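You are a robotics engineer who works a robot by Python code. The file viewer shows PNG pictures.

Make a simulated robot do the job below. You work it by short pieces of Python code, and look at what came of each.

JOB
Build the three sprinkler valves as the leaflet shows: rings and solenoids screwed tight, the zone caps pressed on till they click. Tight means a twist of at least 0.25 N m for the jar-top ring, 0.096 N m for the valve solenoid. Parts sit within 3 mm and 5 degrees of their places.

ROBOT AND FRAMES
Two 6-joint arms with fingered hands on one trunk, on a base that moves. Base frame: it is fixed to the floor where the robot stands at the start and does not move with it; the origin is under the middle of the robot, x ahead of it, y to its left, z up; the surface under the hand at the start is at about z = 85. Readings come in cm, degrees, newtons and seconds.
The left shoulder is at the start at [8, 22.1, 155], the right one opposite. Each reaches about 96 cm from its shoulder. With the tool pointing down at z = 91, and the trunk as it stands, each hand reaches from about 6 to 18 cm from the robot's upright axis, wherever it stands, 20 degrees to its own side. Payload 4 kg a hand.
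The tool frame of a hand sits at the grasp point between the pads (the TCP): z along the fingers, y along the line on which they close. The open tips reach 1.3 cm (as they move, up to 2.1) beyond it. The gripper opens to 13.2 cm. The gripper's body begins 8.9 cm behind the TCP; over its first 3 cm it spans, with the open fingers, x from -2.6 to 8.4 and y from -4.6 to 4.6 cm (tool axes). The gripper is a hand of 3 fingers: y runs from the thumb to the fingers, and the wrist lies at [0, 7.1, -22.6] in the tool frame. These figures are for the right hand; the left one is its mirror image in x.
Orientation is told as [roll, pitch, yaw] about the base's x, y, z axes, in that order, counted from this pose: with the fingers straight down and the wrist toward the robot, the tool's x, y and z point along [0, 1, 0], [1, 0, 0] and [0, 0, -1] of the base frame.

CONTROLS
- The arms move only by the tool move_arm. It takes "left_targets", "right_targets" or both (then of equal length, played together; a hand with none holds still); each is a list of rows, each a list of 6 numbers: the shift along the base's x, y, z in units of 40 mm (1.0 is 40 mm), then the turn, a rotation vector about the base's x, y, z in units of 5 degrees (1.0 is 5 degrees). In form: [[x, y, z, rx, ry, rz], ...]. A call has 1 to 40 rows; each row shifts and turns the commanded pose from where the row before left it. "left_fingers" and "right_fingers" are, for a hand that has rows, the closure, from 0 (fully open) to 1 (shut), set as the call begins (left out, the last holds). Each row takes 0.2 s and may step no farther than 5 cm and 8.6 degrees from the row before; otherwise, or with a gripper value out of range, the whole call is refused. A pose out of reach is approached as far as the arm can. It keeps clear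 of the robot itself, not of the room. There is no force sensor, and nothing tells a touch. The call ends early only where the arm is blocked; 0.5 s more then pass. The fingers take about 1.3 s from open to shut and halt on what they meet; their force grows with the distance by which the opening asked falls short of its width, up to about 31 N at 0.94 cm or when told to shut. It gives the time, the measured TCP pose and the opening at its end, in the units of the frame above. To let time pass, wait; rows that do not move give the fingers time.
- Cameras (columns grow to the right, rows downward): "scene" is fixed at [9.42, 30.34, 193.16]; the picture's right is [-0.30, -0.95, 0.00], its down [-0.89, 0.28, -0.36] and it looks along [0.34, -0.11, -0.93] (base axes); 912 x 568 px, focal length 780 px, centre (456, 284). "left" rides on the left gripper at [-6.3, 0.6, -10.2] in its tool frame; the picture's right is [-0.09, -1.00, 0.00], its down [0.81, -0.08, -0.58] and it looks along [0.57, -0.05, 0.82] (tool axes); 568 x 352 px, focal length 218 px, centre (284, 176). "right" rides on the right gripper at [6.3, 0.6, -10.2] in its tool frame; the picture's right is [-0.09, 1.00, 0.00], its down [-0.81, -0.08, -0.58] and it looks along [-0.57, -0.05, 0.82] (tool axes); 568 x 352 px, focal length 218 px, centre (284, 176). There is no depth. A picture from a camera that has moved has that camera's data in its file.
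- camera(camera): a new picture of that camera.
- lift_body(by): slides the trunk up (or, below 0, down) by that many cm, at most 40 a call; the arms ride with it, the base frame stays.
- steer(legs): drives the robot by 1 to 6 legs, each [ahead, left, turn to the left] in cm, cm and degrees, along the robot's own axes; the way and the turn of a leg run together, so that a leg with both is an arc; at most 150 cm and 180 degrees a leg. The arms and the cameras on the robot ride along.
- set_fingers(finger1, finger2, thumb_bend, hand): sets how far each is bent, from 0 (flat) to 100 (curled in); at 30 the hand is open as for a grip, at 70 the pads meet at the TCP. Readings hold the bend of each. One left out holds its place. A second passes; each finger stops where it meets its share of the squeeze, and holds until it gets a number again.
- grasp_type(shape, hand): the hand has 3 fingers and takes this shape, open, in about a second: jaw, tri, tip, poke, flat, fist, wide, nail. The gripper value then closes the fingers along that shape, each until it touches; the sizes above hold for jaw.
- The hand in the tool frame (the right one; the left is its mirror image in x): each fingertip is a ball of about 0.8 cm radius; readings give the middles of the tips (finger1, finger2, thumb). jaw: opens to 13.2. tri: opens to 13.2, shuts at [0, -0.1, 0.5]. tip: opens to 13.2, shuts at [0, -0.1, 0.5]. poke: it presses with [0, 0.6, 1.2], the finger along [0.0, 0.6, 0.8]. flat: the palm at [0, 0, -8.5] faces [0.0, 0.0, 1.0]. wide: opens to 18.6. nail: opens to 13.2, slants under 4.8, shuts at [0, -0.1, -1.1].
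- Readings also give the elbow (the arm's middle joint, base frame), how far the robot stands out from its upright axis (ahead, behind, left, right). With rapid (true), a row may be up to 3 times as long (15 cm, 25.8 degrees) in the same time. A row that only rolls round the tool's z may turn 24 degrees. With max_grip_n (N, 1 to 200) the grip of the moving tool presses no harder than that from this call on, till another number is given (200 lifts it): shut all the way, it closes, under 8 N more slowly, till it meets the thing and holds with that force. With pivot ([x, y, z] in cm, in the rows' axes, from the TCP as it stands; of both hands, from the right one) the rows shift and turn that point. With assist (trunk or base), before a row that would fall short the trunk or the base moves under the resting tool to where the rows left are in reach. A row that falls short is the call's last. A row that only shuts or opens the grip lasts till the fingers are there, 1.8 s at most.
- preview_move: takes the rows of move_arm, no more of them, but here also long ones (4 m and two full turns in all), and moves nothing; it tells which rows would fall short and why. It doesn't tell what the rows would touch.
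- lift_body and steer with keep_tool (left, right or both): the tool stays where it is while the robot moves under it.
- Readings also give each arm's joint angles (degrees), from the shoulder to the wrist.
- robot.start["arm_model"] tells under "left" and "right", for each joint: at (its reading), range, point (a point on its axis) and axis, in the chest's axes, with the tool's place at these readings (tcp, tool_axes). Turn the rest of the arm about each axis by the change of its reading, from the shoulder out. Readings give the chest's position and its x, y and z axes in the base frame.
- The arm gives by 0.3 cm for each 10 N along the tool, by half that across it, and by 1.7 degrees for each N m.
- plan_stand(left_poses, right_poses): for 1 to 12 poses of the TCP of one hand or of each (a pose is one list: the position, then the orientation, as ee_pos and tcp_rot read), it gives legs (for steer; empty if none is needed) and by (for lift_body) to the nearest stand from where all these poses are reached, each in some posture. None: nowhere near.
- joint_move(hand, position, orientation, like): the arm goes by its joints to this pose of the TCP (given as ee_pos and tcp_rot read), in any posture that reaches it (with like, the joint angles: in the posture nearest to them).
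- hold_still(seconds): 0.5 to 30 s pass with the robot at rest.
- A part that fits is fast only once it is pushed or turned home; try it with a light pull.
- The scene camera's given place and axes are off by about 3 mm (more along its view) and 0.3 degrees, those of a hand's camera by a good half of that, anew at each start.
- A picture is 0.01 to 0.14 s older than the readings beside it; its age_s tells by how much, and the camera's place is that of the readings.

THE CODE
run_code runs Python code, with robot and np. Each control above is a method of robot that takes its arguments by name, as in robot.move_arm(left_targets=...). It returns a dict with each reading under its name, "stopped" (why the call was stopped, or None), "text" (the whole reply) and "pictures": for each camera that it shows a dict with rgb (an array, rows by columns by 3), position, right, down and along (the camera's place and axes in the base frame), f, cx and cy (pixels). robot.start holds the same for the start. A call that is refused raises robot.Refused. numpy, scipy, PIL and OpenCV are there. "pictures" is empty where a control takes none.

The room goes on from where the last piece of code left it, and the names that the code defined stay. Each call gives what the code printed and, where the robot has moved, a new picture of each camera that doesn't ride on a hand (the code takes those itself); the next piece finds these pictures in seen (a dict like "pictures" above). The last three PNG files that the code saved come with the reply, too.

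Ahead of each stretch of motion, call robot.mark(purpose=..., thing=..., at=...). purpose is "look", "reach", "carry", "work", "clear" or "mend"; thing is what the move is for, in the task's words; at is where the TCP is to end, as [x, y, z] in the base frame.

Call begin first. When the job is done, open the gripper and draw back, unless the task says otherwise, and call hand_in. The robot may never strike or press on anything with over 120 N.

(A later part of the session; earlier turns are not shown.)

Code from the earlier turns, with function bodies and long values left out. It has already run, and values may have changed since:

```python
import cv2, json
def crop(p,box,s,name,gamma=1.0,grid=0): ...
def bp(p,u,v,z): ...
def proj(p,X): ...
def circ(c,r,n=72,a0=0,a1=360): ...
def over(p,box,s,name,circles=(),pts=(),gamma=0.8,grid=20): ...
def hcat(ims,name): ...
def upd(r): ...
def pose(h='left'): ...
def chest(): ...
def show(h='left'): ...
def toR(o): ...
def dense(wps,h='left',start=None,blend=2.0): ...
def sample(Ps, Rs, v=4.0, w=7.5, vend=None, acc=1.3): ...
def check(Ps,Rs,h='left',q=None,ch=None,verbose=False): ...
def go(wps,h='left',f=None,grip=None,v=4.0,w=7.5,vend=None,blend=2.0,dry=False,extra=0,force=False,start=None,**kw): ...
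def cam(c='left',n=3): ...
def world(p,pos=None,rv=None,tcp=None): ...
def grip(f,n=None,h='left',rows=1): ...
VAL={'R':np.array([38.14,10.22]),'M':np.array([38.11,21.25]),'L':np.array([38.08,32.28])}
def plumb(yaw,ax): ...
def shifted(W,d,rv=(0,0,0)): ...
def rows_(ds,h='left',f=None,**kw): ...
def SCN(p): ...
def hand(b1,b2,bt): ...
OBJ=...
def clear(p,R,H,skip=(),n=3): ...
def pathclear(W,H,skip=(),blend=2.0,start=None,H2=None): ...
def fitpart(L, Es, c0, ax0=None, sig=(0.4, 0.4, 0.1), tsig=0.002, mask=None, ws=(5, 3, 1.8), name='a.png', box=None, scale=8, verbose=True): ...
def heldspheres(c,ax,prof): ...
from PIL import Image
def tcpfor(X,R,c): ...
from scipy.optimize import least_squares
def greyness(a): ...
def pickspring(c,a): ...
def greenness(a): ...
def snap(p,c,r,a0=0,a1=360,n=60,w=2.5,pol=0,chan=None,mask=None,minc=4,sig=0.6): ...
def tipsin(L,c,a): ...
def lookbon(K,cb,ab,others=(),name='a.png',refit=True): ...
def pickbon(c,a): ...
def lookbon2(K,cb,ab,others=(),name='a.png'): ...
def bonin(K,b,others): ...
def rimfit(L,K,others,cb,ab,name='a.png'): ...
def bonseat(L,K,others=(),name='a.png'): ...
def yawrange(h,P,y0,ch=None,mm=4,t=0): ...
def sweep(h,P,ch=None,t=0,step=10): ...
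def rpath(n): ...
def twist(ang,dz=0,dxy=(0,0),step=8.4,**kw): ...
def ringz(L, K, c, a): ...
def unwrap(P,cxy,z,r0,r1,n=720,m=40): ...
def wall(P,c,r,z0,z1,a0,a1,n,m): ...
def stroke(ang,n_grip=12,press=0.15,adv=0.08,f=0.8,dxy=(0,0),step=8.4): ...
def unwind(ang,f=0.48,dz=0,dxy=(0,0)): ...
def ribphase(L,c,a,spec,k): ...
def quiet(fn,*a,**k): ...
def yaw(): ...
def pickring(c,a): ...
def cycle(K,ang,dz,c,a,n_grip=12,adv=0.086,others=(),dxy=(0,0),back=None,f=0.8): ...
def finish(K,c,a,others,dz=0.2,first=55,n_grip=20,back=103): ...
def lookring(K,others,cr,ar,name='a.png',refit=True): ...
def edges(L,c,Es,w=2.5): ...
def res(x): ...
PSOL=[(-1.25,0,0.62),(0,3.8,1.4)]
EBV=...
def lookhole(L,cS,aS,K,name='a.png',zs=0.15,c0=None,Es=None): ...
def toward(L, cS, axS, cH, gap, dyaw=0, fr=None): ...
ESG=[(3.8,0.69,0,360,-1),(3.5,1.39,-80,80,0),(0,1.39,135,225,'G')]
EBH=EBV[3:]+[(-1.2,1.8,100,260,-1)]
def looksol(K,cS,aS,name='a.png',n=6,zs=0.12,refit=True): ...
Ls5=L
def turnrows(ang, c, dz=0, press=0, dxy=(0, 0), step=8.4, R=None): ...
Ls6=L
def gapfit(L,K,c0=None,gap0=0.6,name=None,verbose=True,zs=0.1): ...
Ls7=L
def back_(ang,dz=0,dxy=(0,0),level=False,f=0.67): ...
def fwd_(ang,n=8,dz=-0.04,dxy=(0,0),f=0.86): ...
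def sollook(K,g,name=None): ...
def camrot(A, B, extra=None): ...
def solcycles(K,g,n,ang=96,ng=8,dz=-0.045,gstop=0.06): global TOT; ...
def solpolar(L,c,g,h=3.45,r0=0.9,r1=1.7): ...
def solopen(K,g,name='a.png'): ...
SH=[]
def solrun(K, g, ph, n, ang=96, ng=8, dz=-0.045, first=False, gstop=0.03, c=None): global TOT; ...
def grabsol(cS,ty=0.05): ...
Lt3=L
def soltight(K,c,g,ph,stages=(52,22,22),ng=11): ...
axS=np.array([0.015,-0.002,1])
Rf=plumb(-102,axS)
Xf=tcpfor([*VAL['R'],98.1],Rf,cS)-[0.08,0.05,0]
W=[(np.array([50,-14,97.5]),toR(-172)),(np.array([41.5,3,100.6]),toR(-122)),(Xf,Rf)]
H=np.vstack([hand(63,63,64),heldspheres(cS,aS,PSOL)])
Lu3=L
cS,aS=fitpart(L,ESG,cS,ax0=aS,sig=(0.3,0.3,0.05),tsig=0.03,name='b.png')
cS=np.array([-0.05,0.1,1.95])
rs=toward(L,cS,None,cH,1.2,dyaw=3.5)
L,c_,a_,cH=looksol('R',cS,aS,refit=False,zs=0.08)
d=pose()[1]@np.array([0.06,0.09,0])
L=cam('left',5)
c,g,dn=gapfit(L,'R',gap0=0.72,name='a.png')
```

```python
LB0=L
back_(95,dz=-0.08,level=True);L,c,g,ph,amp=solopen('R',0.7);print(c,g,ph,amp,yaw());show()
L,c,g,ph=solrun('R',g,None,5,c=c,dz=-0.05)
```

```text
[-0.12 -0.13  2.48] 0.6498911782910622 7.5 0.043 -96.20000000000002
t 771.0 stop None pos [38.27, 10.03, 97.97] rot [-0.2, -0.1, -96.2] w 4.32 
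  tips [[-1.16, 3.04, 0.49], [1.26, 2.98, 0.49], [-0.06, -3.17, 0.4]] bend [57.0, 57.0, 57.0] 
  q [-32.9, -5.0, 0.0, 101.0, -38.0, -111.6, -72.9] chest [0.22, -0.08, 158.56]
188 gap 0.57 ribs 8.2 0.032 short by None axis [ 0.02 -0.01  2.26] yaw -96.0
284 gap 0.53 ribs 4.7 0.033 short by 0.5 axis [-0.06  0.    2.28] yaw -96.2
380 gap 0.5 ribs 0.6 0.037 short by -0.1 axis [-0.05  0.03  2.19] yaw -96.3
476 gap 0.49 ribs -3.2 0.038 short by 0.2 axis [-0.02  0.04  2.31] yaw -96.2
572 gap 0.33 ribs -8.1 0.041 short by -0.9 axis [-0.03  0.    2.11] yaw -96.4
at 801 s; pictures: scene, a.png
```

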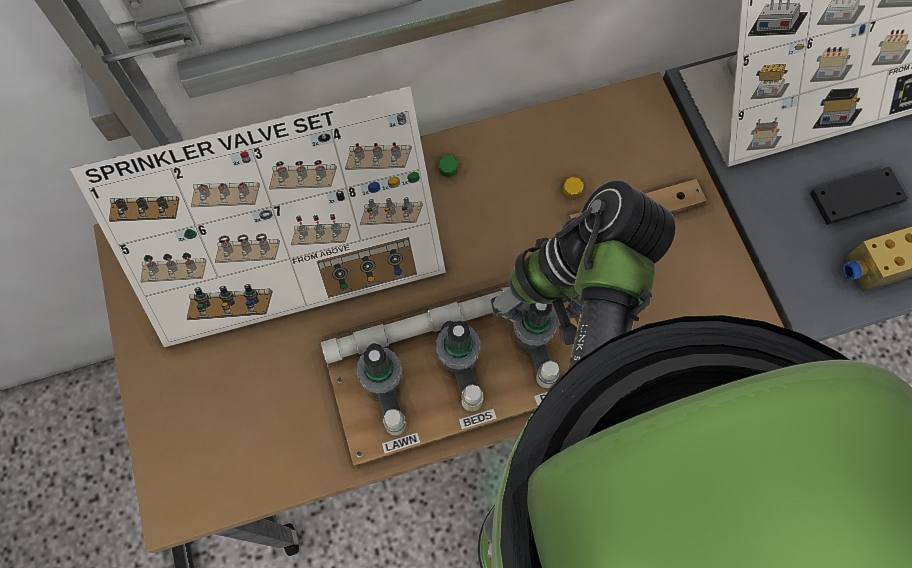

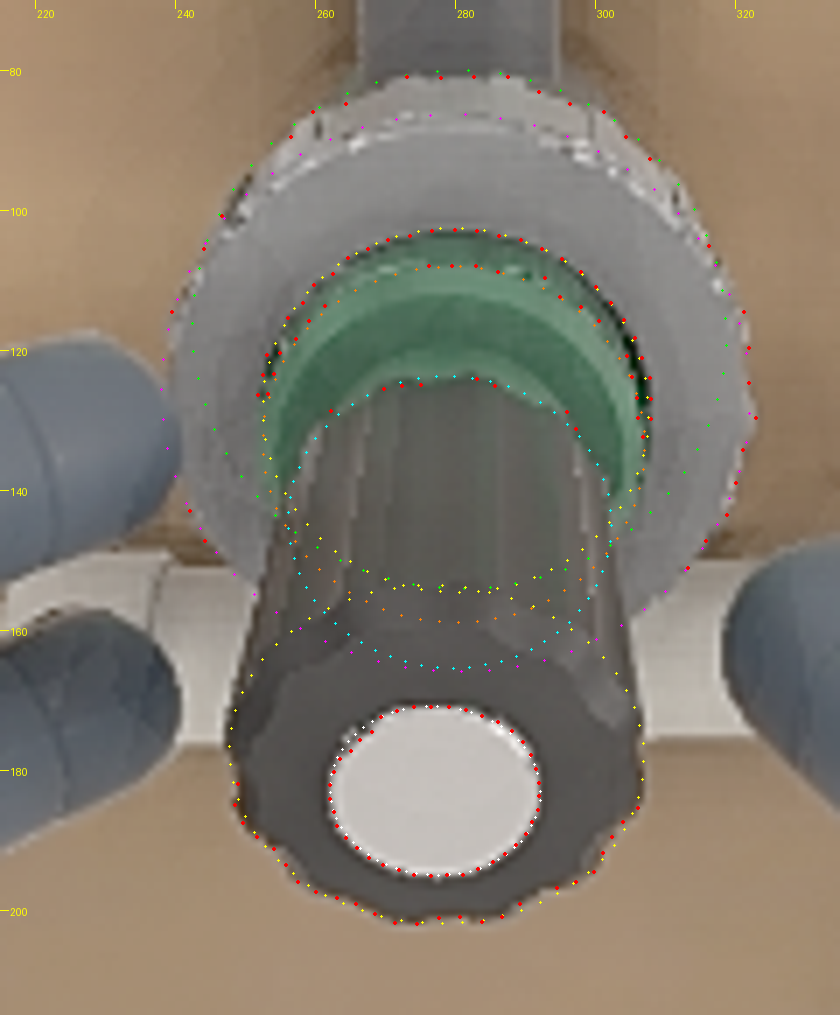

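```python
L,c,g,ph=solrun('R',g,ph,5,c=c,dz=-0.04)
```

```text
668 gap 0.34 ribs -12.1 0.039 short by 0.0 axis [-0.07  0.03  2.17] yaw -96.1
764 gap 0.26 ribs 14.0 0.048 short by 0.1 axis [-0.03  0.03  2.  ] yaw -96.3
860 gap 0.23 ribs 11.1 0.044 short by 1.1 axis [-0.04  0.05  1.99] yaw -96.3
956 gap 0.11 ribs 7.5 0.037 short by 0.4 axis [-0.02  0.02  1.89] yaw -96.1
1052 gap 0.09 ribs 1.2 0.034 short by -2.3 axis [-0.03  0.06  1.88] yaw -96.3
at 831 s; pictures: scene, a.png
```

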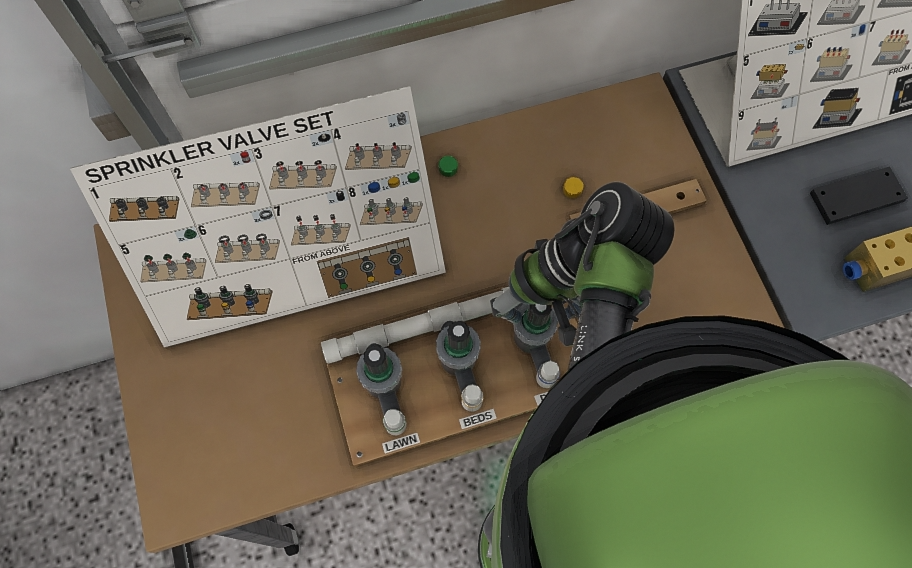

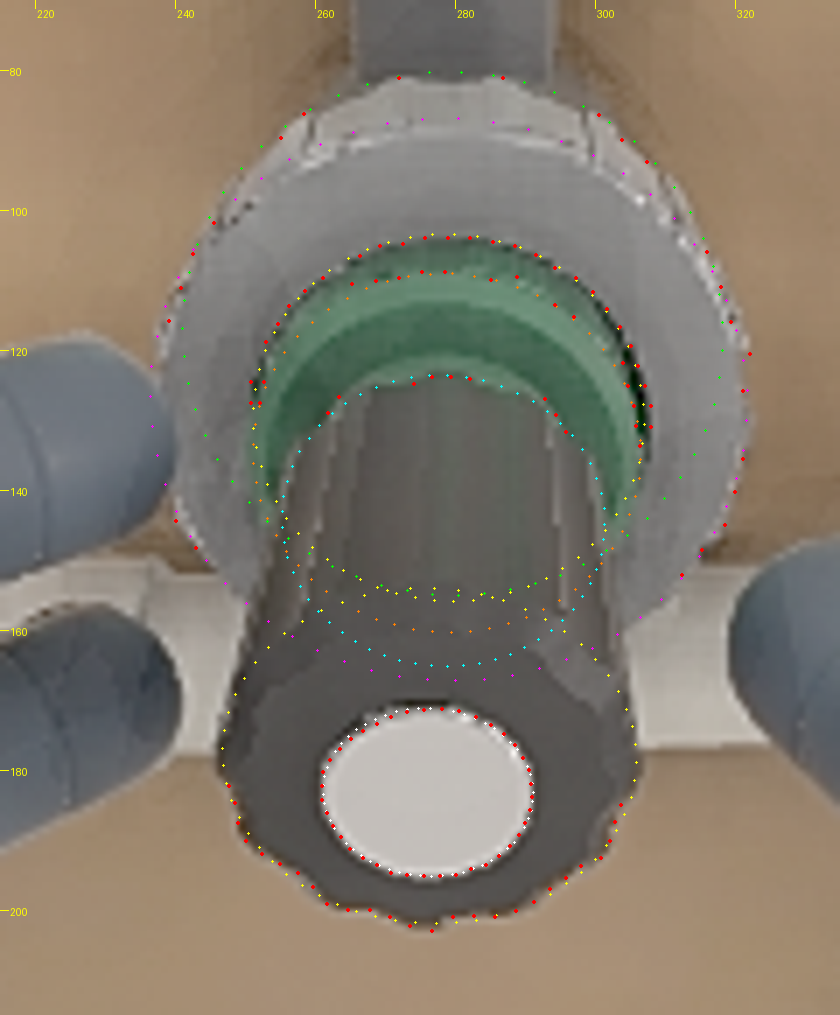

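```python
robot.mark(purpose='work',thing='tighten the right solenoid',at=[38.05,10.25,97.4])
B,c,g,ok=soltight('R',c,g,ph,stages=(64,14,14),ng=13);print(ok);show()
```

```text
turned 64 slip 11.0 amp 0.04 lag 0.3 gap 0.15
turned 78 slip 15.1 amp 0.034 lag 0.3 gap 0.08
True
t 834.4 stop None pos [38.23, 10.16, 97.28] rot [-0.1, -0.1, -174.0] w 2.28 
  tips [[-1.24, 1.76, 0.49], [1.14, 1.7, 0.54], [0.12, -1.87, 0.31]] bend [65.0, 65.0, 63.0] 
  q [-28.7, -18.3, 0.0, 111.8, -24.7, -61.3, -139.7] chest [0.24, -0.13, 158.46]
at 834 s; pictures: scene, a.png
```

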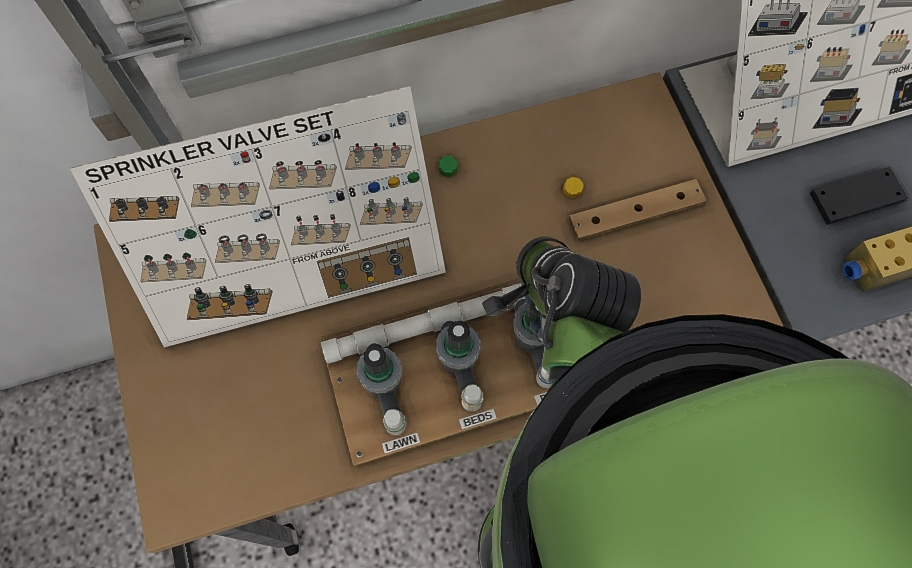

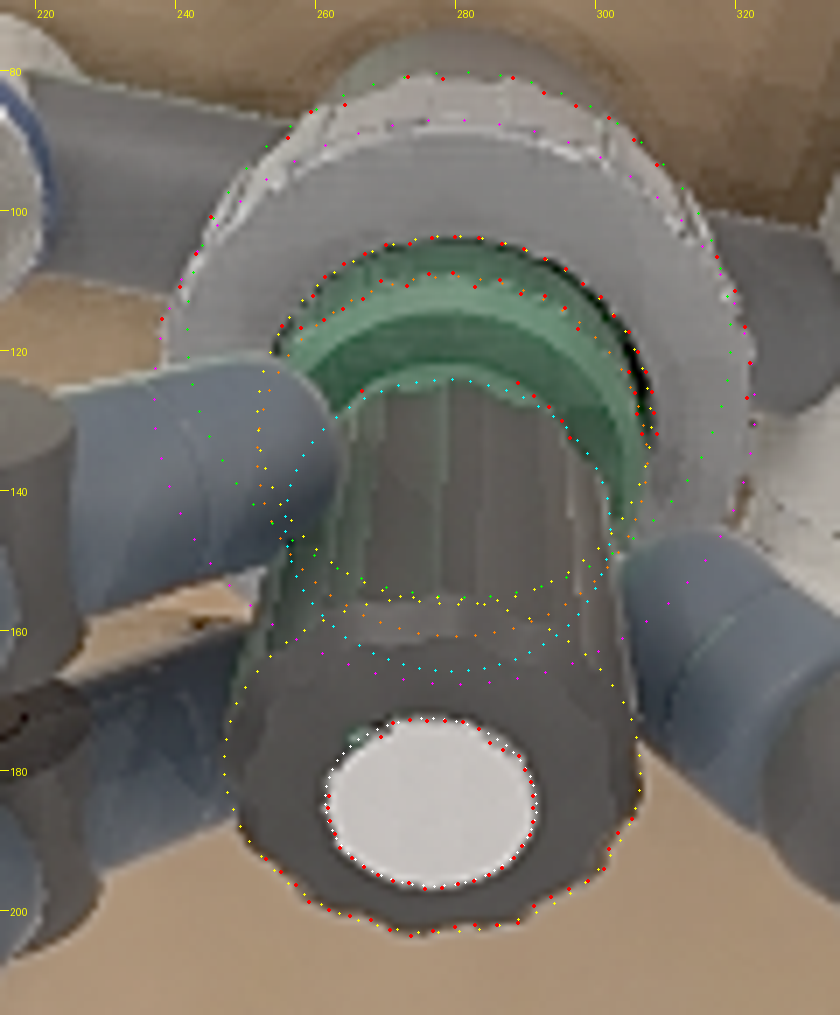

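```python
robot.mark(purpose='clear',thing='let go of the right solenoid',at=[38.1,10.2,102.5])
grip(0.56);C=cam('left',6);print(camrot(B,C),yaw());LB1=C
OBJ['vR']=(OBJ['vR'][0],OBJ['vR'][1]+[(1.42,99.4)])
Image.fromarray(C['rgb']).resize((1136,704),Image.BICUBIC).save('a.png')
S=cam('scene',8);ims=[crop(S,(425,145,470,190),8,None,0.8,10),crop(S,(550,165,595,210),8,None,0.8,10)];hcat(ims,'b.png')
crop(S,(365,365,500,450),7,'c.png',0.9,10)
```

```text
(array([-0.05, -0.01,  0.26]), array([-0.08,  0.08,  0.05]), 125, np.float64(0.26)) -174.20000000000002
at 836 s; pictures: scene, a.png, b.png, c.png
```

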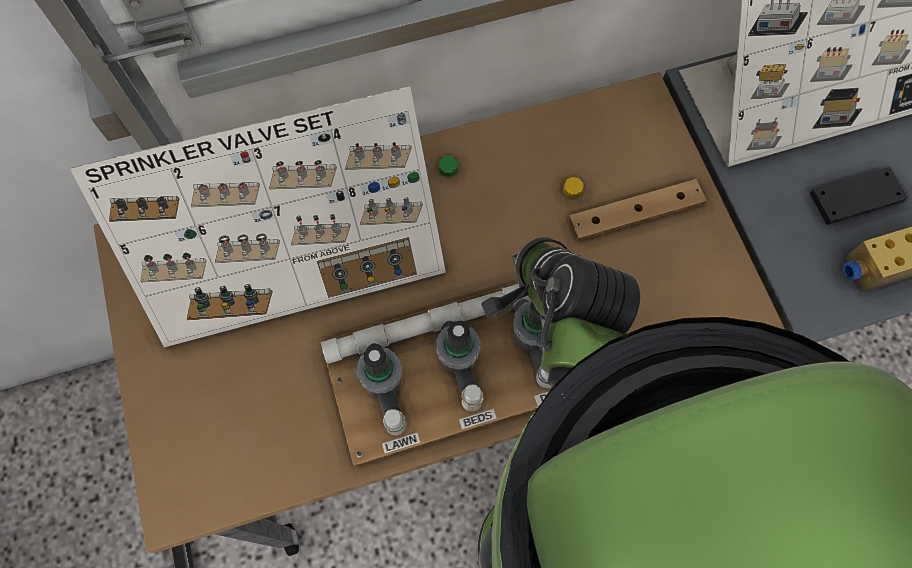

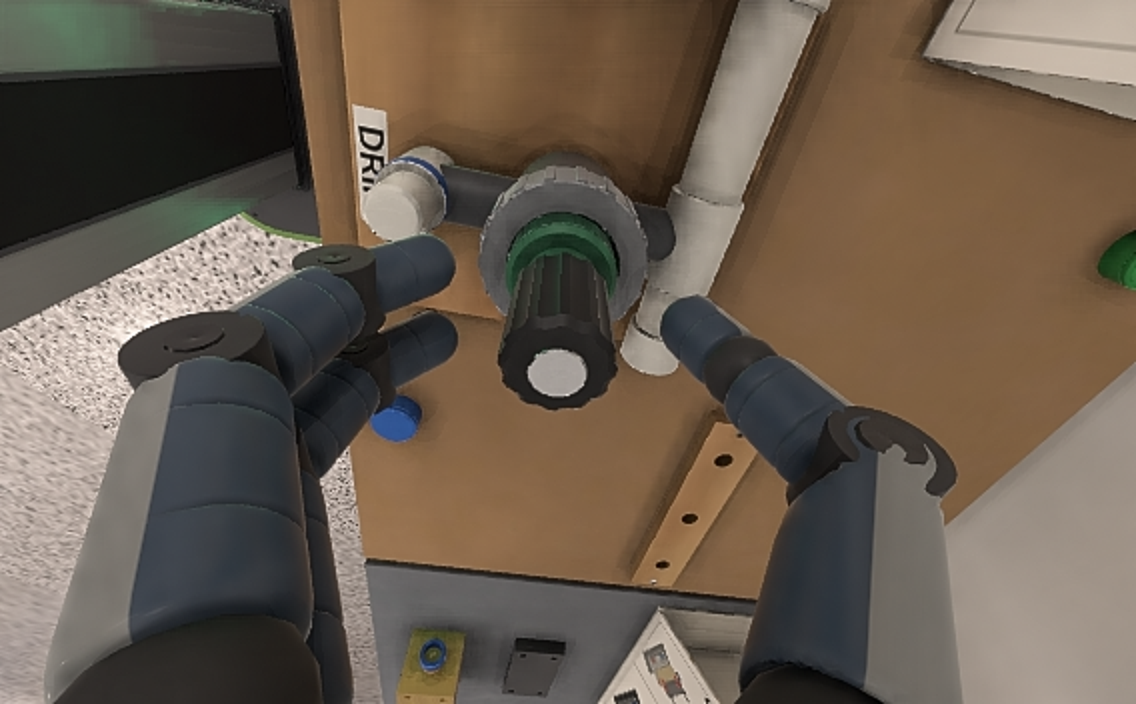

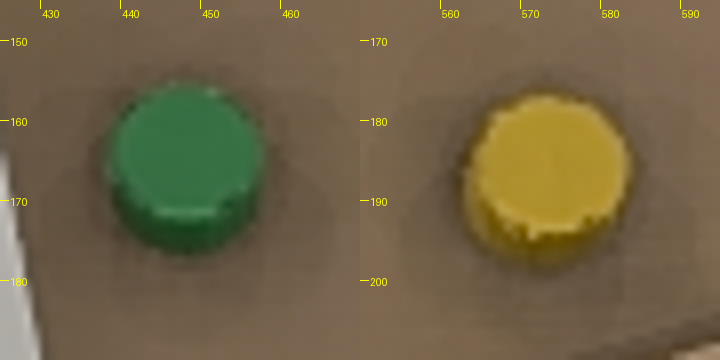

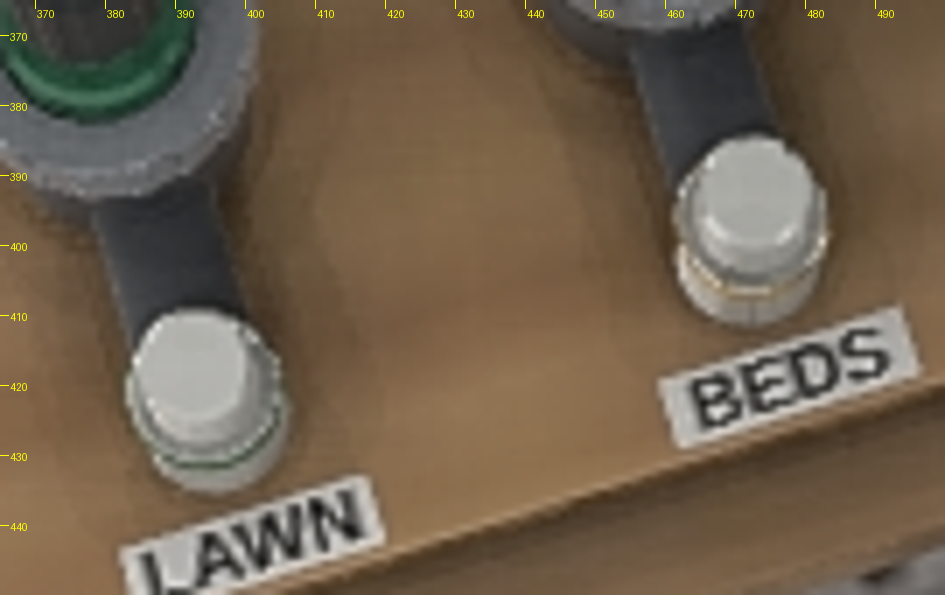

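```python
def wbox(l,X,r=2.2,h=2.5):
    W=world(l);uv=np.vstack([proj(W,circ(np.array(X)+[0,0,z],r,16)) for z in(-h,0.6)]);return (int(uv[:,0].min()),int(uv[:,1].min()),int(uv[:,0].max()),int(uv[:,1].max()))
ims=[]
for l,k in [(LB1,'R'),(SH[-5],'R'),(Lu3,'R'),(Ls6,'L'),(Lt3,'M'),(Ls6,'M')]:
    b=wbox(l,[31.7,VAL[k][1],91.3]);print(b);ims.append(crop(l,b,450/(b[2]-b[0]),None,0.9,10))
A=hcat(ims[:3],None);Bm=hcat(ims[3:],None);o=Image.new('RGB',(1350,A.height+Bm.height));o.paste(A,(0,0));o.paste(Bm,(0,A.height));o.save('a.png')
```

```text
(160, 66, 232, 135)
(237, -31, 312, 61)
(236, -21, 300, 57)
(168, 25, 242, 98)
(270, -21, 335, 57)
(128, 136, 190, 191)
at 836 s; pictures: a.png
```

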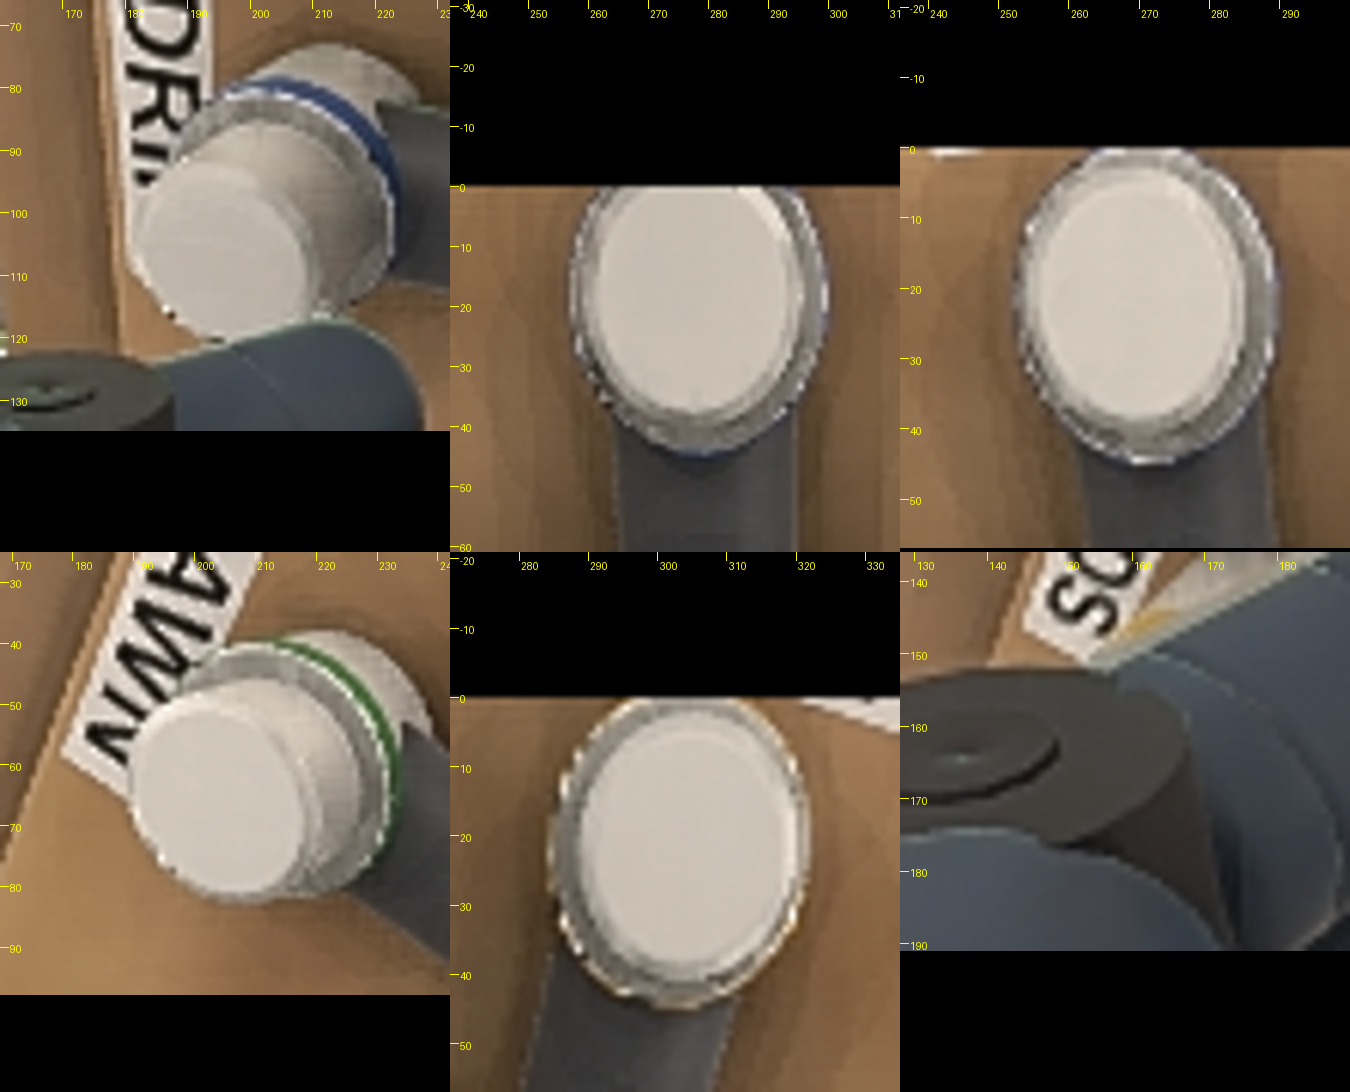

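```python
def viewfix(l,K,g):
    c,g,dn=gapfit(l,K,gap0=g,verbose=False);off=np.r_[VAL[K],95.45]-(l['tcp']+l['R']@c);return shifted(world(l),off,np.zeros(3))
VW=[(viewfix(LB1,'R',0.1),'R'),(viewfix(SH[-5],'R',0.3),'R'),(viewfix(Ls6,'L',0.7),'L'),(viewfix(LB0,'R',0.7),'R'),(viewfix(Ls5,'L',0.8),'L'),(viewfix(Ls7,'L',0.7),'L')]
def spover(x,name='a.png'):
    ims=[]
    for W,k in VW:
        C=np.array([VAL[k][0]+x['dx'],VAL[k][1]+x['dy']]);uv=np.vstack([proj(W,circ(np.r_[C,z],1.9,16)) for z in(88,91.8)]);b=(int(uv[:,0].min()),max(0,int(uv[:,1].min())),int(uv[:,0].max()),int(uv[:,1].max()))
        ims.append(over(W,b,480/(b[2]-b[0]),None,[((*C,z),r) for z,r in x['c']],gamma=0.9,grid=10))
    A=hcat(ims[:3],None);Bm=hcat(ims[3:],None);o=Image.new('RGB',(1440,A.height+Bm.height));o.paste(A,(0,0));o.paste(Bm,(0,A.height));o.save(name)
spover(dict(dx=-6.45,dy=0,c=[(91.4,1.1),(90.0,1.1),(90.0,1.4),(89.5,1.42),(86.4,1.35)]))
```

```text
at 836 s; pictures: a.png
```

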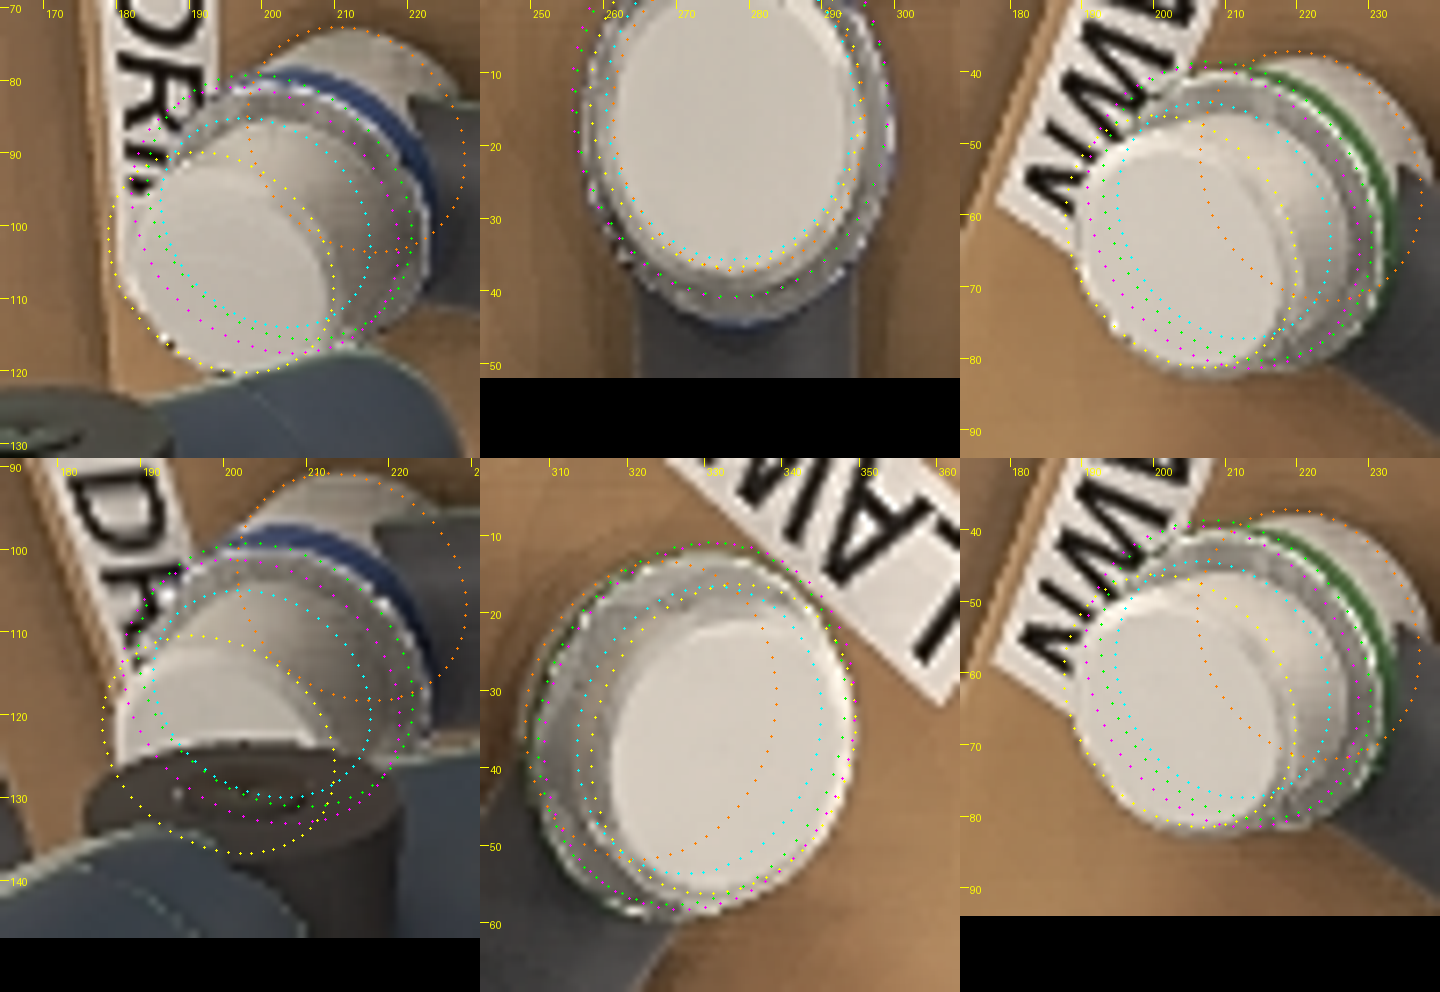

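```python
spover(dict(dx=-6.3,dy=0,c=[(91.55,0.98),(89.9,1.08),(89.9,1.36),(89.2,1.39),(86.4,1.3),(91.4,1.09)]))
```

```text
at 836 s; pictures: a.png
```

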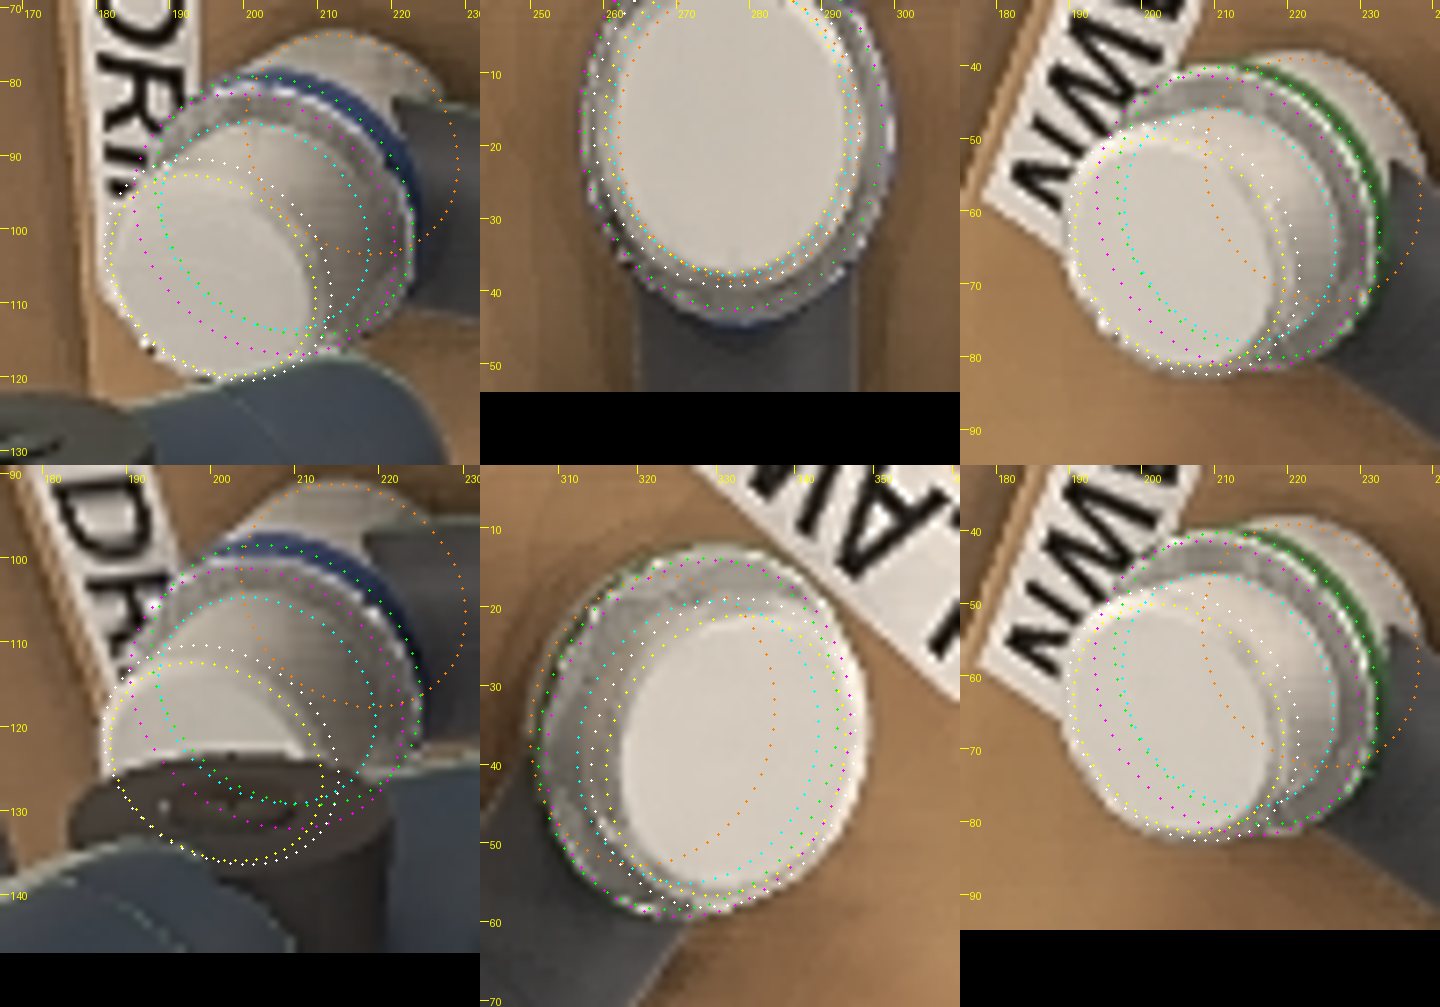

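```python
SPG={k:(VAL[k][0]-6.3,VAL[k][1]) for k in 'LMR'}
for k in 'LMR':OBJ['sp'+k]=(SPG[k],[(1.45,89.9),(1.1,91.6)])
ims=[]
for W,_ in (VW[0],VW[3]):
    a=W['rgb'].astype(float);m=(a[...,2]>a[...,0]+45)&(a[...,2]>a[...,1]+25);m[:190]=False;m[260:]=False;m[:,300:]=False;v,u=np.nonzero(m);print(len(u),u.mean(),v.mean(),bp(W,u.mean()+.5,v.mean()+.5,86.0) if True else 0)
    ims.append(crop(W,(int(u.mean()-22),int(v.mean()-22),int(u.mean()+22),int(v.mean()+22)),12,None,0.8,10))
hcat(ims,'a.png')
print('green',bp(SCN(S) if callable(SCN) else SCN,448.2,163.8,86.65) if False else '', type(SCN))
for nm,P in [('Y',(59,-4.2)),('G',(68.4,13.3)),('B',(30,-5))]:
    for dz in (0,-4,-7,-10):
        r=sweep('left',[*P,86.75],ch=chest()+[0,0,dz],step=4)
        print(nm,dz,None if r is None else (round(r[0]+r[1][0]),round(r[0]+r[1][-1]),'max elbow',round(max(q[2] for q in r[2].values()))))
for k in 'RML':
    for dz in (0,-4,-7):
        o=[]
        for z in (92,96,102):
            r=sweep('left',[*SPG[k],z],ch=chest()+[0,0,dz],step=3);o.append(None if r is None else (round(r[0]+r[1][0]),round(r[0]+r[1][-1])))
        print(k,dz,o)
```

```text
322 197.32608695652175 210.46273291925465 [29.72 -6.29 86.  ]
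288 232.88541666666666 219.64583333333334 [29.52 -6.23 86.  ]
green  <class 'function'>
Y 0 None
Y -4 (-199, -131, 'max elbow', 52)
Y -7 (-199, -115, 'max elbow', 60)
Y -10 (-199, -95, 'max elbow', 67)
G 0 None
G -4 None
G -7 (-180, -124, 'max elbow', 47)
G -10 (-180, -108, 'max elbow', 56)
B 0 (-222, -74, 'max elbow', 89)
B -4 (-222, -102, 'max elbow', 97)
B -7 (-222, -114, 'max elbow', 103)
B -10 (-222, -122, 'max elbow', 109)
R 0 [(-200, -86), (-200, -98), (-197, -110)]
R -4 [(-200, -98), (-197, -107), (-197, -119)]
R -7 [(-197, -104), (-197, -113), (-197, -125)]
M 0 [(-175, -61), (-175, -73), (-172, -85)]
M -4 [(-175, -73), (-175, -82), (-172, -94)]
M -7 [(-175, -79), (-172, -88), (-172, -100)]
L 0 [(-151, -37), (-151, -49), (-148, -61)]
L -4 [(-151, -49), (-148, -58), (-148, -70)]
L -7 [(-148, -55), (-148, -64), (-148, -76)]
at 836 s; pictures: a.png
```

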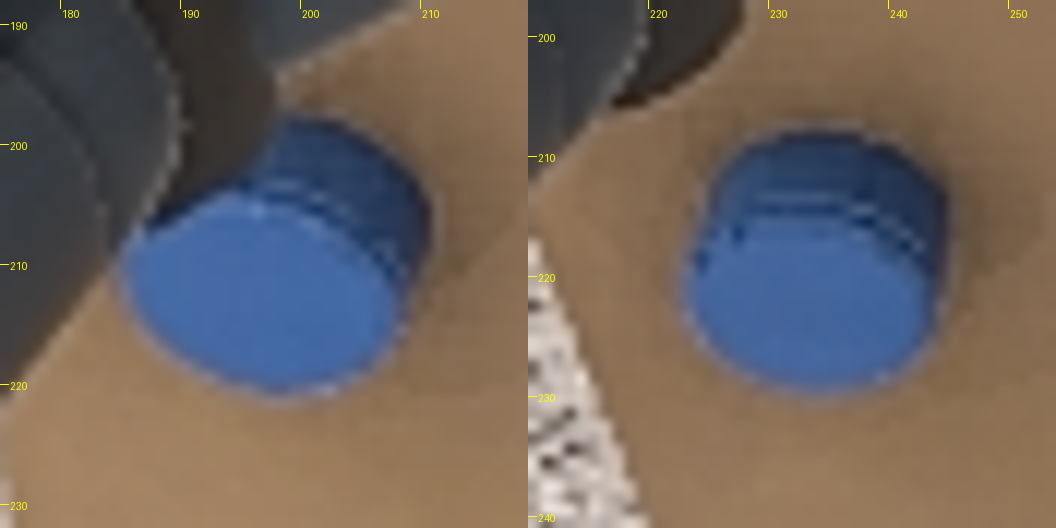

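```python
def colmask(a,col):
    a=a.astype(float);R_,G_,B_=a[...,0],a[...,1],a[...,2];s=R_+G_+B_+1
    return {'B':(B_-R_)/s,'G':(G_-R_)/s,'Y':(R_+G_-2.6*B_)/s/2}[col]
def silfit(W,col,c0,r=1.5,h=1.5,z0=85.15,free=(0,1,2,3),name=None,thr=None):
    # fit an upright cylinder's outline to the colour blob
    f=cv2.GaussianBlur(colmask(W['rgb'],col),(0,0),0.6);u0,v0=proj(W,np.r_[c0,z0+h/2]);uv=np.vstack([proj(W,circ(np.r_[c0,z],r+0.9,24)) for z in(z0,z0+h)])
    b=(int(uv[:,0].min()),int(uv[:,1].min()),int(uv[:,0].max())+1,int(uv[:,1].max())+1);k=8
    F=cv2.resize(f[b[1]:b[3],b[0]:b[2]],None,fx=k,fy=k,interpolation=cv2.INTER_CUBIC);t=(np.percentile(F,8)+np.percentile(F,85))/2 if thr is None else thr
    cs,_=cv2.findContours((F>t).astype(np.uint8),cv2.RETR_EXTERNAL,cv2.CHAIN_APPROX_NONE);P=(max(cs,key=len)[::6,0]+0.5)/k+b[:2]
    def res(y):
        x=np.array([*c0,r,h],float);x[list(free)]=y
        Hh=cv2.convexHull(np.vstack([proj(W,circ(np.r_[x[:2],z],x[2],90)) for z in(z0,z0+x[3])]).astype(np.float32)*50)
        return np.array([cv2.pointPolygonTest(Hh,(float(u*50),float(v*50)),True)/50 for u,v in P])
    s=least_squares(res,np.array([*c0,r,h],float)[list(free)],loss='soft_l1',f_scale=0.4,diff_step=1e-3,x_scale=0.1);x=np.array([*c0,r,h],float);x[list(free)]=s.x
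    print(col,x.round(2),'rms',np.sqrt(np.mean(s.fun**2)).round(2))
    return x,over(W,b,400/(b[2]-b[0]),None,[((*x[:2],z0),x[2]),((*x[:2],z0+x[3]),x[2])],grid=10)
SS=SCN(S)
o=[silfit(VW[3][0],'B',(29.6,-6.2)),silfit(SS,'Y',(59,-4.2)),silfit(SS,'G',(68.4,13.3))]
hcat([i for _,i in o],'a.png')
```

```text
B [29.65 -6.15  1.45  1.43] rms 0.15
Y [59.12 -4.07  1.6   1.17] rms 0.23
G [68.48 13.3   1.45  1.31] rms 0.16
at 836 s; pictures: a.png
```

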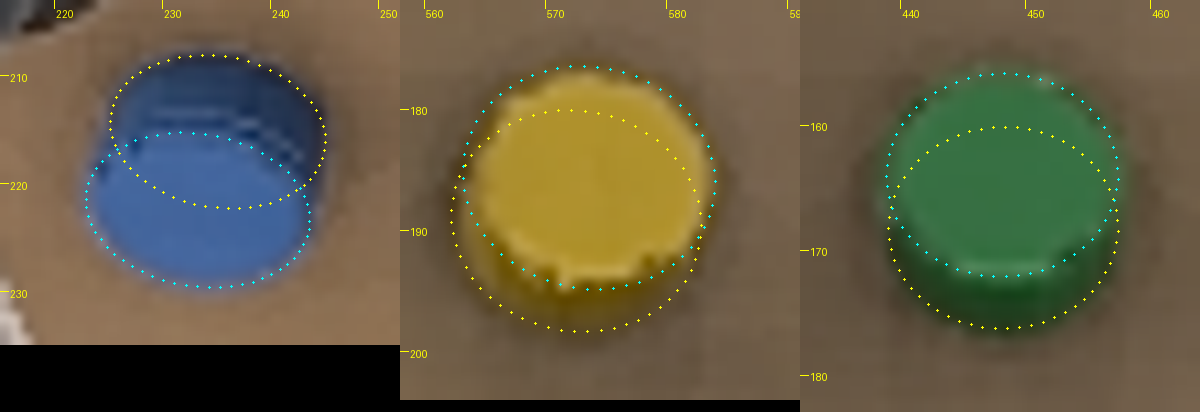

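```python
CAP={'B':(29.6,-6.2),'Y':(59.1,-4.1),'G':(68.45,13.3)}
OBJ['capB']=(CAP['B'],[(1.5,86.6)])
for k,ys in [('R',(-90,-100,-110,-120,-130)),('M',(-70,-80,-90,-100,-110)),('L',(-70,-80,-90,-100,-110))]:
    for y in ys:print(k,y,clear(np.r_[SPG[k],91.7],toR(y),hand(63,63,63),skip=('sp'+k,),n=1),clear(np.r_[SPG[k],91.7],toR(y),hand(56,56,56),skip=('sp'+k,),n=1))
p,R=pose();Xs=np.array([29.55,-6.25,90.3])
W=[(np.r_[p[:2],102.6],R),(np.array([33.5,0.5,100.5]),toR(-147)),(np.array([30,-5.6,94]),toR(-122)),(Xs,toR(-116))]
pathclear(W,hand(52,52,52),blend=1.5);go(W,dry=True,blend=1.5)
```

```text
R -90 [(1.66, 'vR', 15)] [(2.17, 'vR', 15)]
R -100 [(2.06, 'vR', 15)] [(2.72, 'vR', 30)]
R -110 [(2.07, 'vR', 32)] [(2.2, 'vR', 30)]
R -120 [(1.5, 'vR', 35)] [(1.61, 'vR', 33)]
R -130 [(0.87, 'vR', 35)] [(0.88, 'vR', 34)]
M -70 [(0.87, 'vM', 17)] [(1.02, 'vM', 15)]
M -80 [(1.28, 'vM', 15)] [(1.6, 'vM', 15)]
M -90 [(1.66, 'vM', 15)] [(2.17, 'vM', 15)]
M -100 [(2.06, 'vM', 15)] [(2.72, 'vM', 30)]
M -110 [(2.07, 'vM', 32)] [(2.2, 'vM', 30)]
L -70 [(0.87, 'vL', 17)] [(1.02, 'vL', 15)]
L -80 [(1.28, 'vL', 15)] [(1.6, 'vL', 15)]
L -90 [(1.66, 'vL', 15)] [(2.17, 'vL', 15)]
L -100 [(2.06, 'vL', 15)] [(2.72, 'vL', 30)]
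L -110 [(2.07, 'vL', 32)] [(2.2, 'vL', 30)]
closest ((1.47, 'vR', 30), array([38.1, 10.3, 97.4]))
[38.06 10.27 98.61] [  -0.1   -0.2 -174.2] [ -28.  -18.  114.  -24.  -63. -142.] 0.0
[ 38.06  10.27 100.95] [  -0.1   -0.2 -174.2] [ -28.  -18.  117.  -23.  -67. -144.] 0.0
[ 37.38   8.82 102.29] [  -0.09   -0.17 -170.16] [ -32.  -17.  119.  -27.  -72. -137.] 0.0
[ 36.22   6.32 101.75] [  -0.07   -0.11 -163.2 ] [ -39.  -15.  117.  -33.  -78. -124.] 0.01
[ 35.05   3.81 101.21] [  -0.04   -0.06 -156.23] [ -45.  -13.  114.  -37.  -85. -113.] 0.0
[ 33.88   1.31 100.67] [  -0.01   -0.01 -149.26] [ -50.  -10.  110.  -39.  -92. -103.] 0.0
[32.84 -0.65 99.28] [   0.      0.   -142.29] [-54.  -8. 106. -40. -97. -94.] 0.0
[31.86 -2.35 97.46] [   0.      0.   -135.32] [ -57.   -5.  100.  -40. -101.  -84.] 0.0
[30.95 -3.94 95.76] [   0.      0.   -128.78] [ -59.   -2.   94.  -39. -104.  -76.] 0.0
[30.22 -5.21 94.34] [   0.      0.   -123.49] [ -61.   -0.   90.  -37. -107.  -68.] 0.0
[29.82 -5.86 92.53] [   0.      0.   -119.62] [ -61.    2.   85.  -35. -107.  -63.] 0.0
[29.65 -6.11 91.09] [   0.      0.   -117.28] [ -61.    3.   81.  -34. -106.  -59.] 0.0
[29.55 -6.25 90.3 ] [   0.    0. -116.] [ -61.    3.   79.  -33. -105.  -57.] 0.0
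check (np.float64(8.4), np.float64(0.01), array([ -61.,    3.,   79.,  -33., -105.,  -57.])) 13 rows
every row is in reach
left fingertips at the last pose, as now bent (base frame): [[26.8, -8.9, 89.9], [28.9, -10.1, 89.9], [31.1, -2.9, 90.0]]
at 836 s; pictures: scene
```

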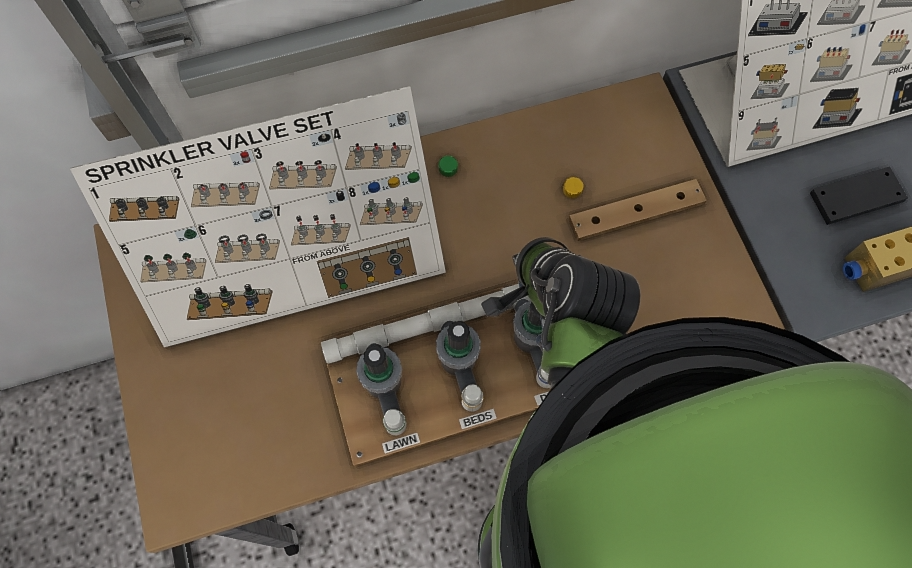

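```python
W[-1]=(np.array([29.55,-6.25,89.4]),toR(-116))
robot.mark(purpose='reach',thing='blue cap',at=[29.6,-6.2,86.7])
go(W,blend=1.5,f=0.6);show()
L=cam('left',6);LC0=L
x,im=silfit(world(L),'B',CAP['B'],r=1.45,h=1.4)
b=wbox(L,[*CAP['B'],86.4],2.2,1.4);im2=crop(L,b,12,None,0.7,10);hcat([im,im2],'a.png')
```

```text
t 838.8 stop None pos [29.5, -6.27, 89.49] rot [-0.1, 0.3, -115.7] w 5.26 
  tips [[-1.14, 3.41, 0.48], [1.18, 3.4, 0.48], [-0.02, -3.55, 0.38]] bend [54.0, 54.0, 54.0] 
  q [-62.1, 3.6, 0.0, 77.2, -32.5, -104.8, -55.4] chest [0.19, -0.1, 158.56]
B [29.58 -5.98  1.49  1.3 ] rms 0.19
at 839 s; pictures: scene, a.png
```

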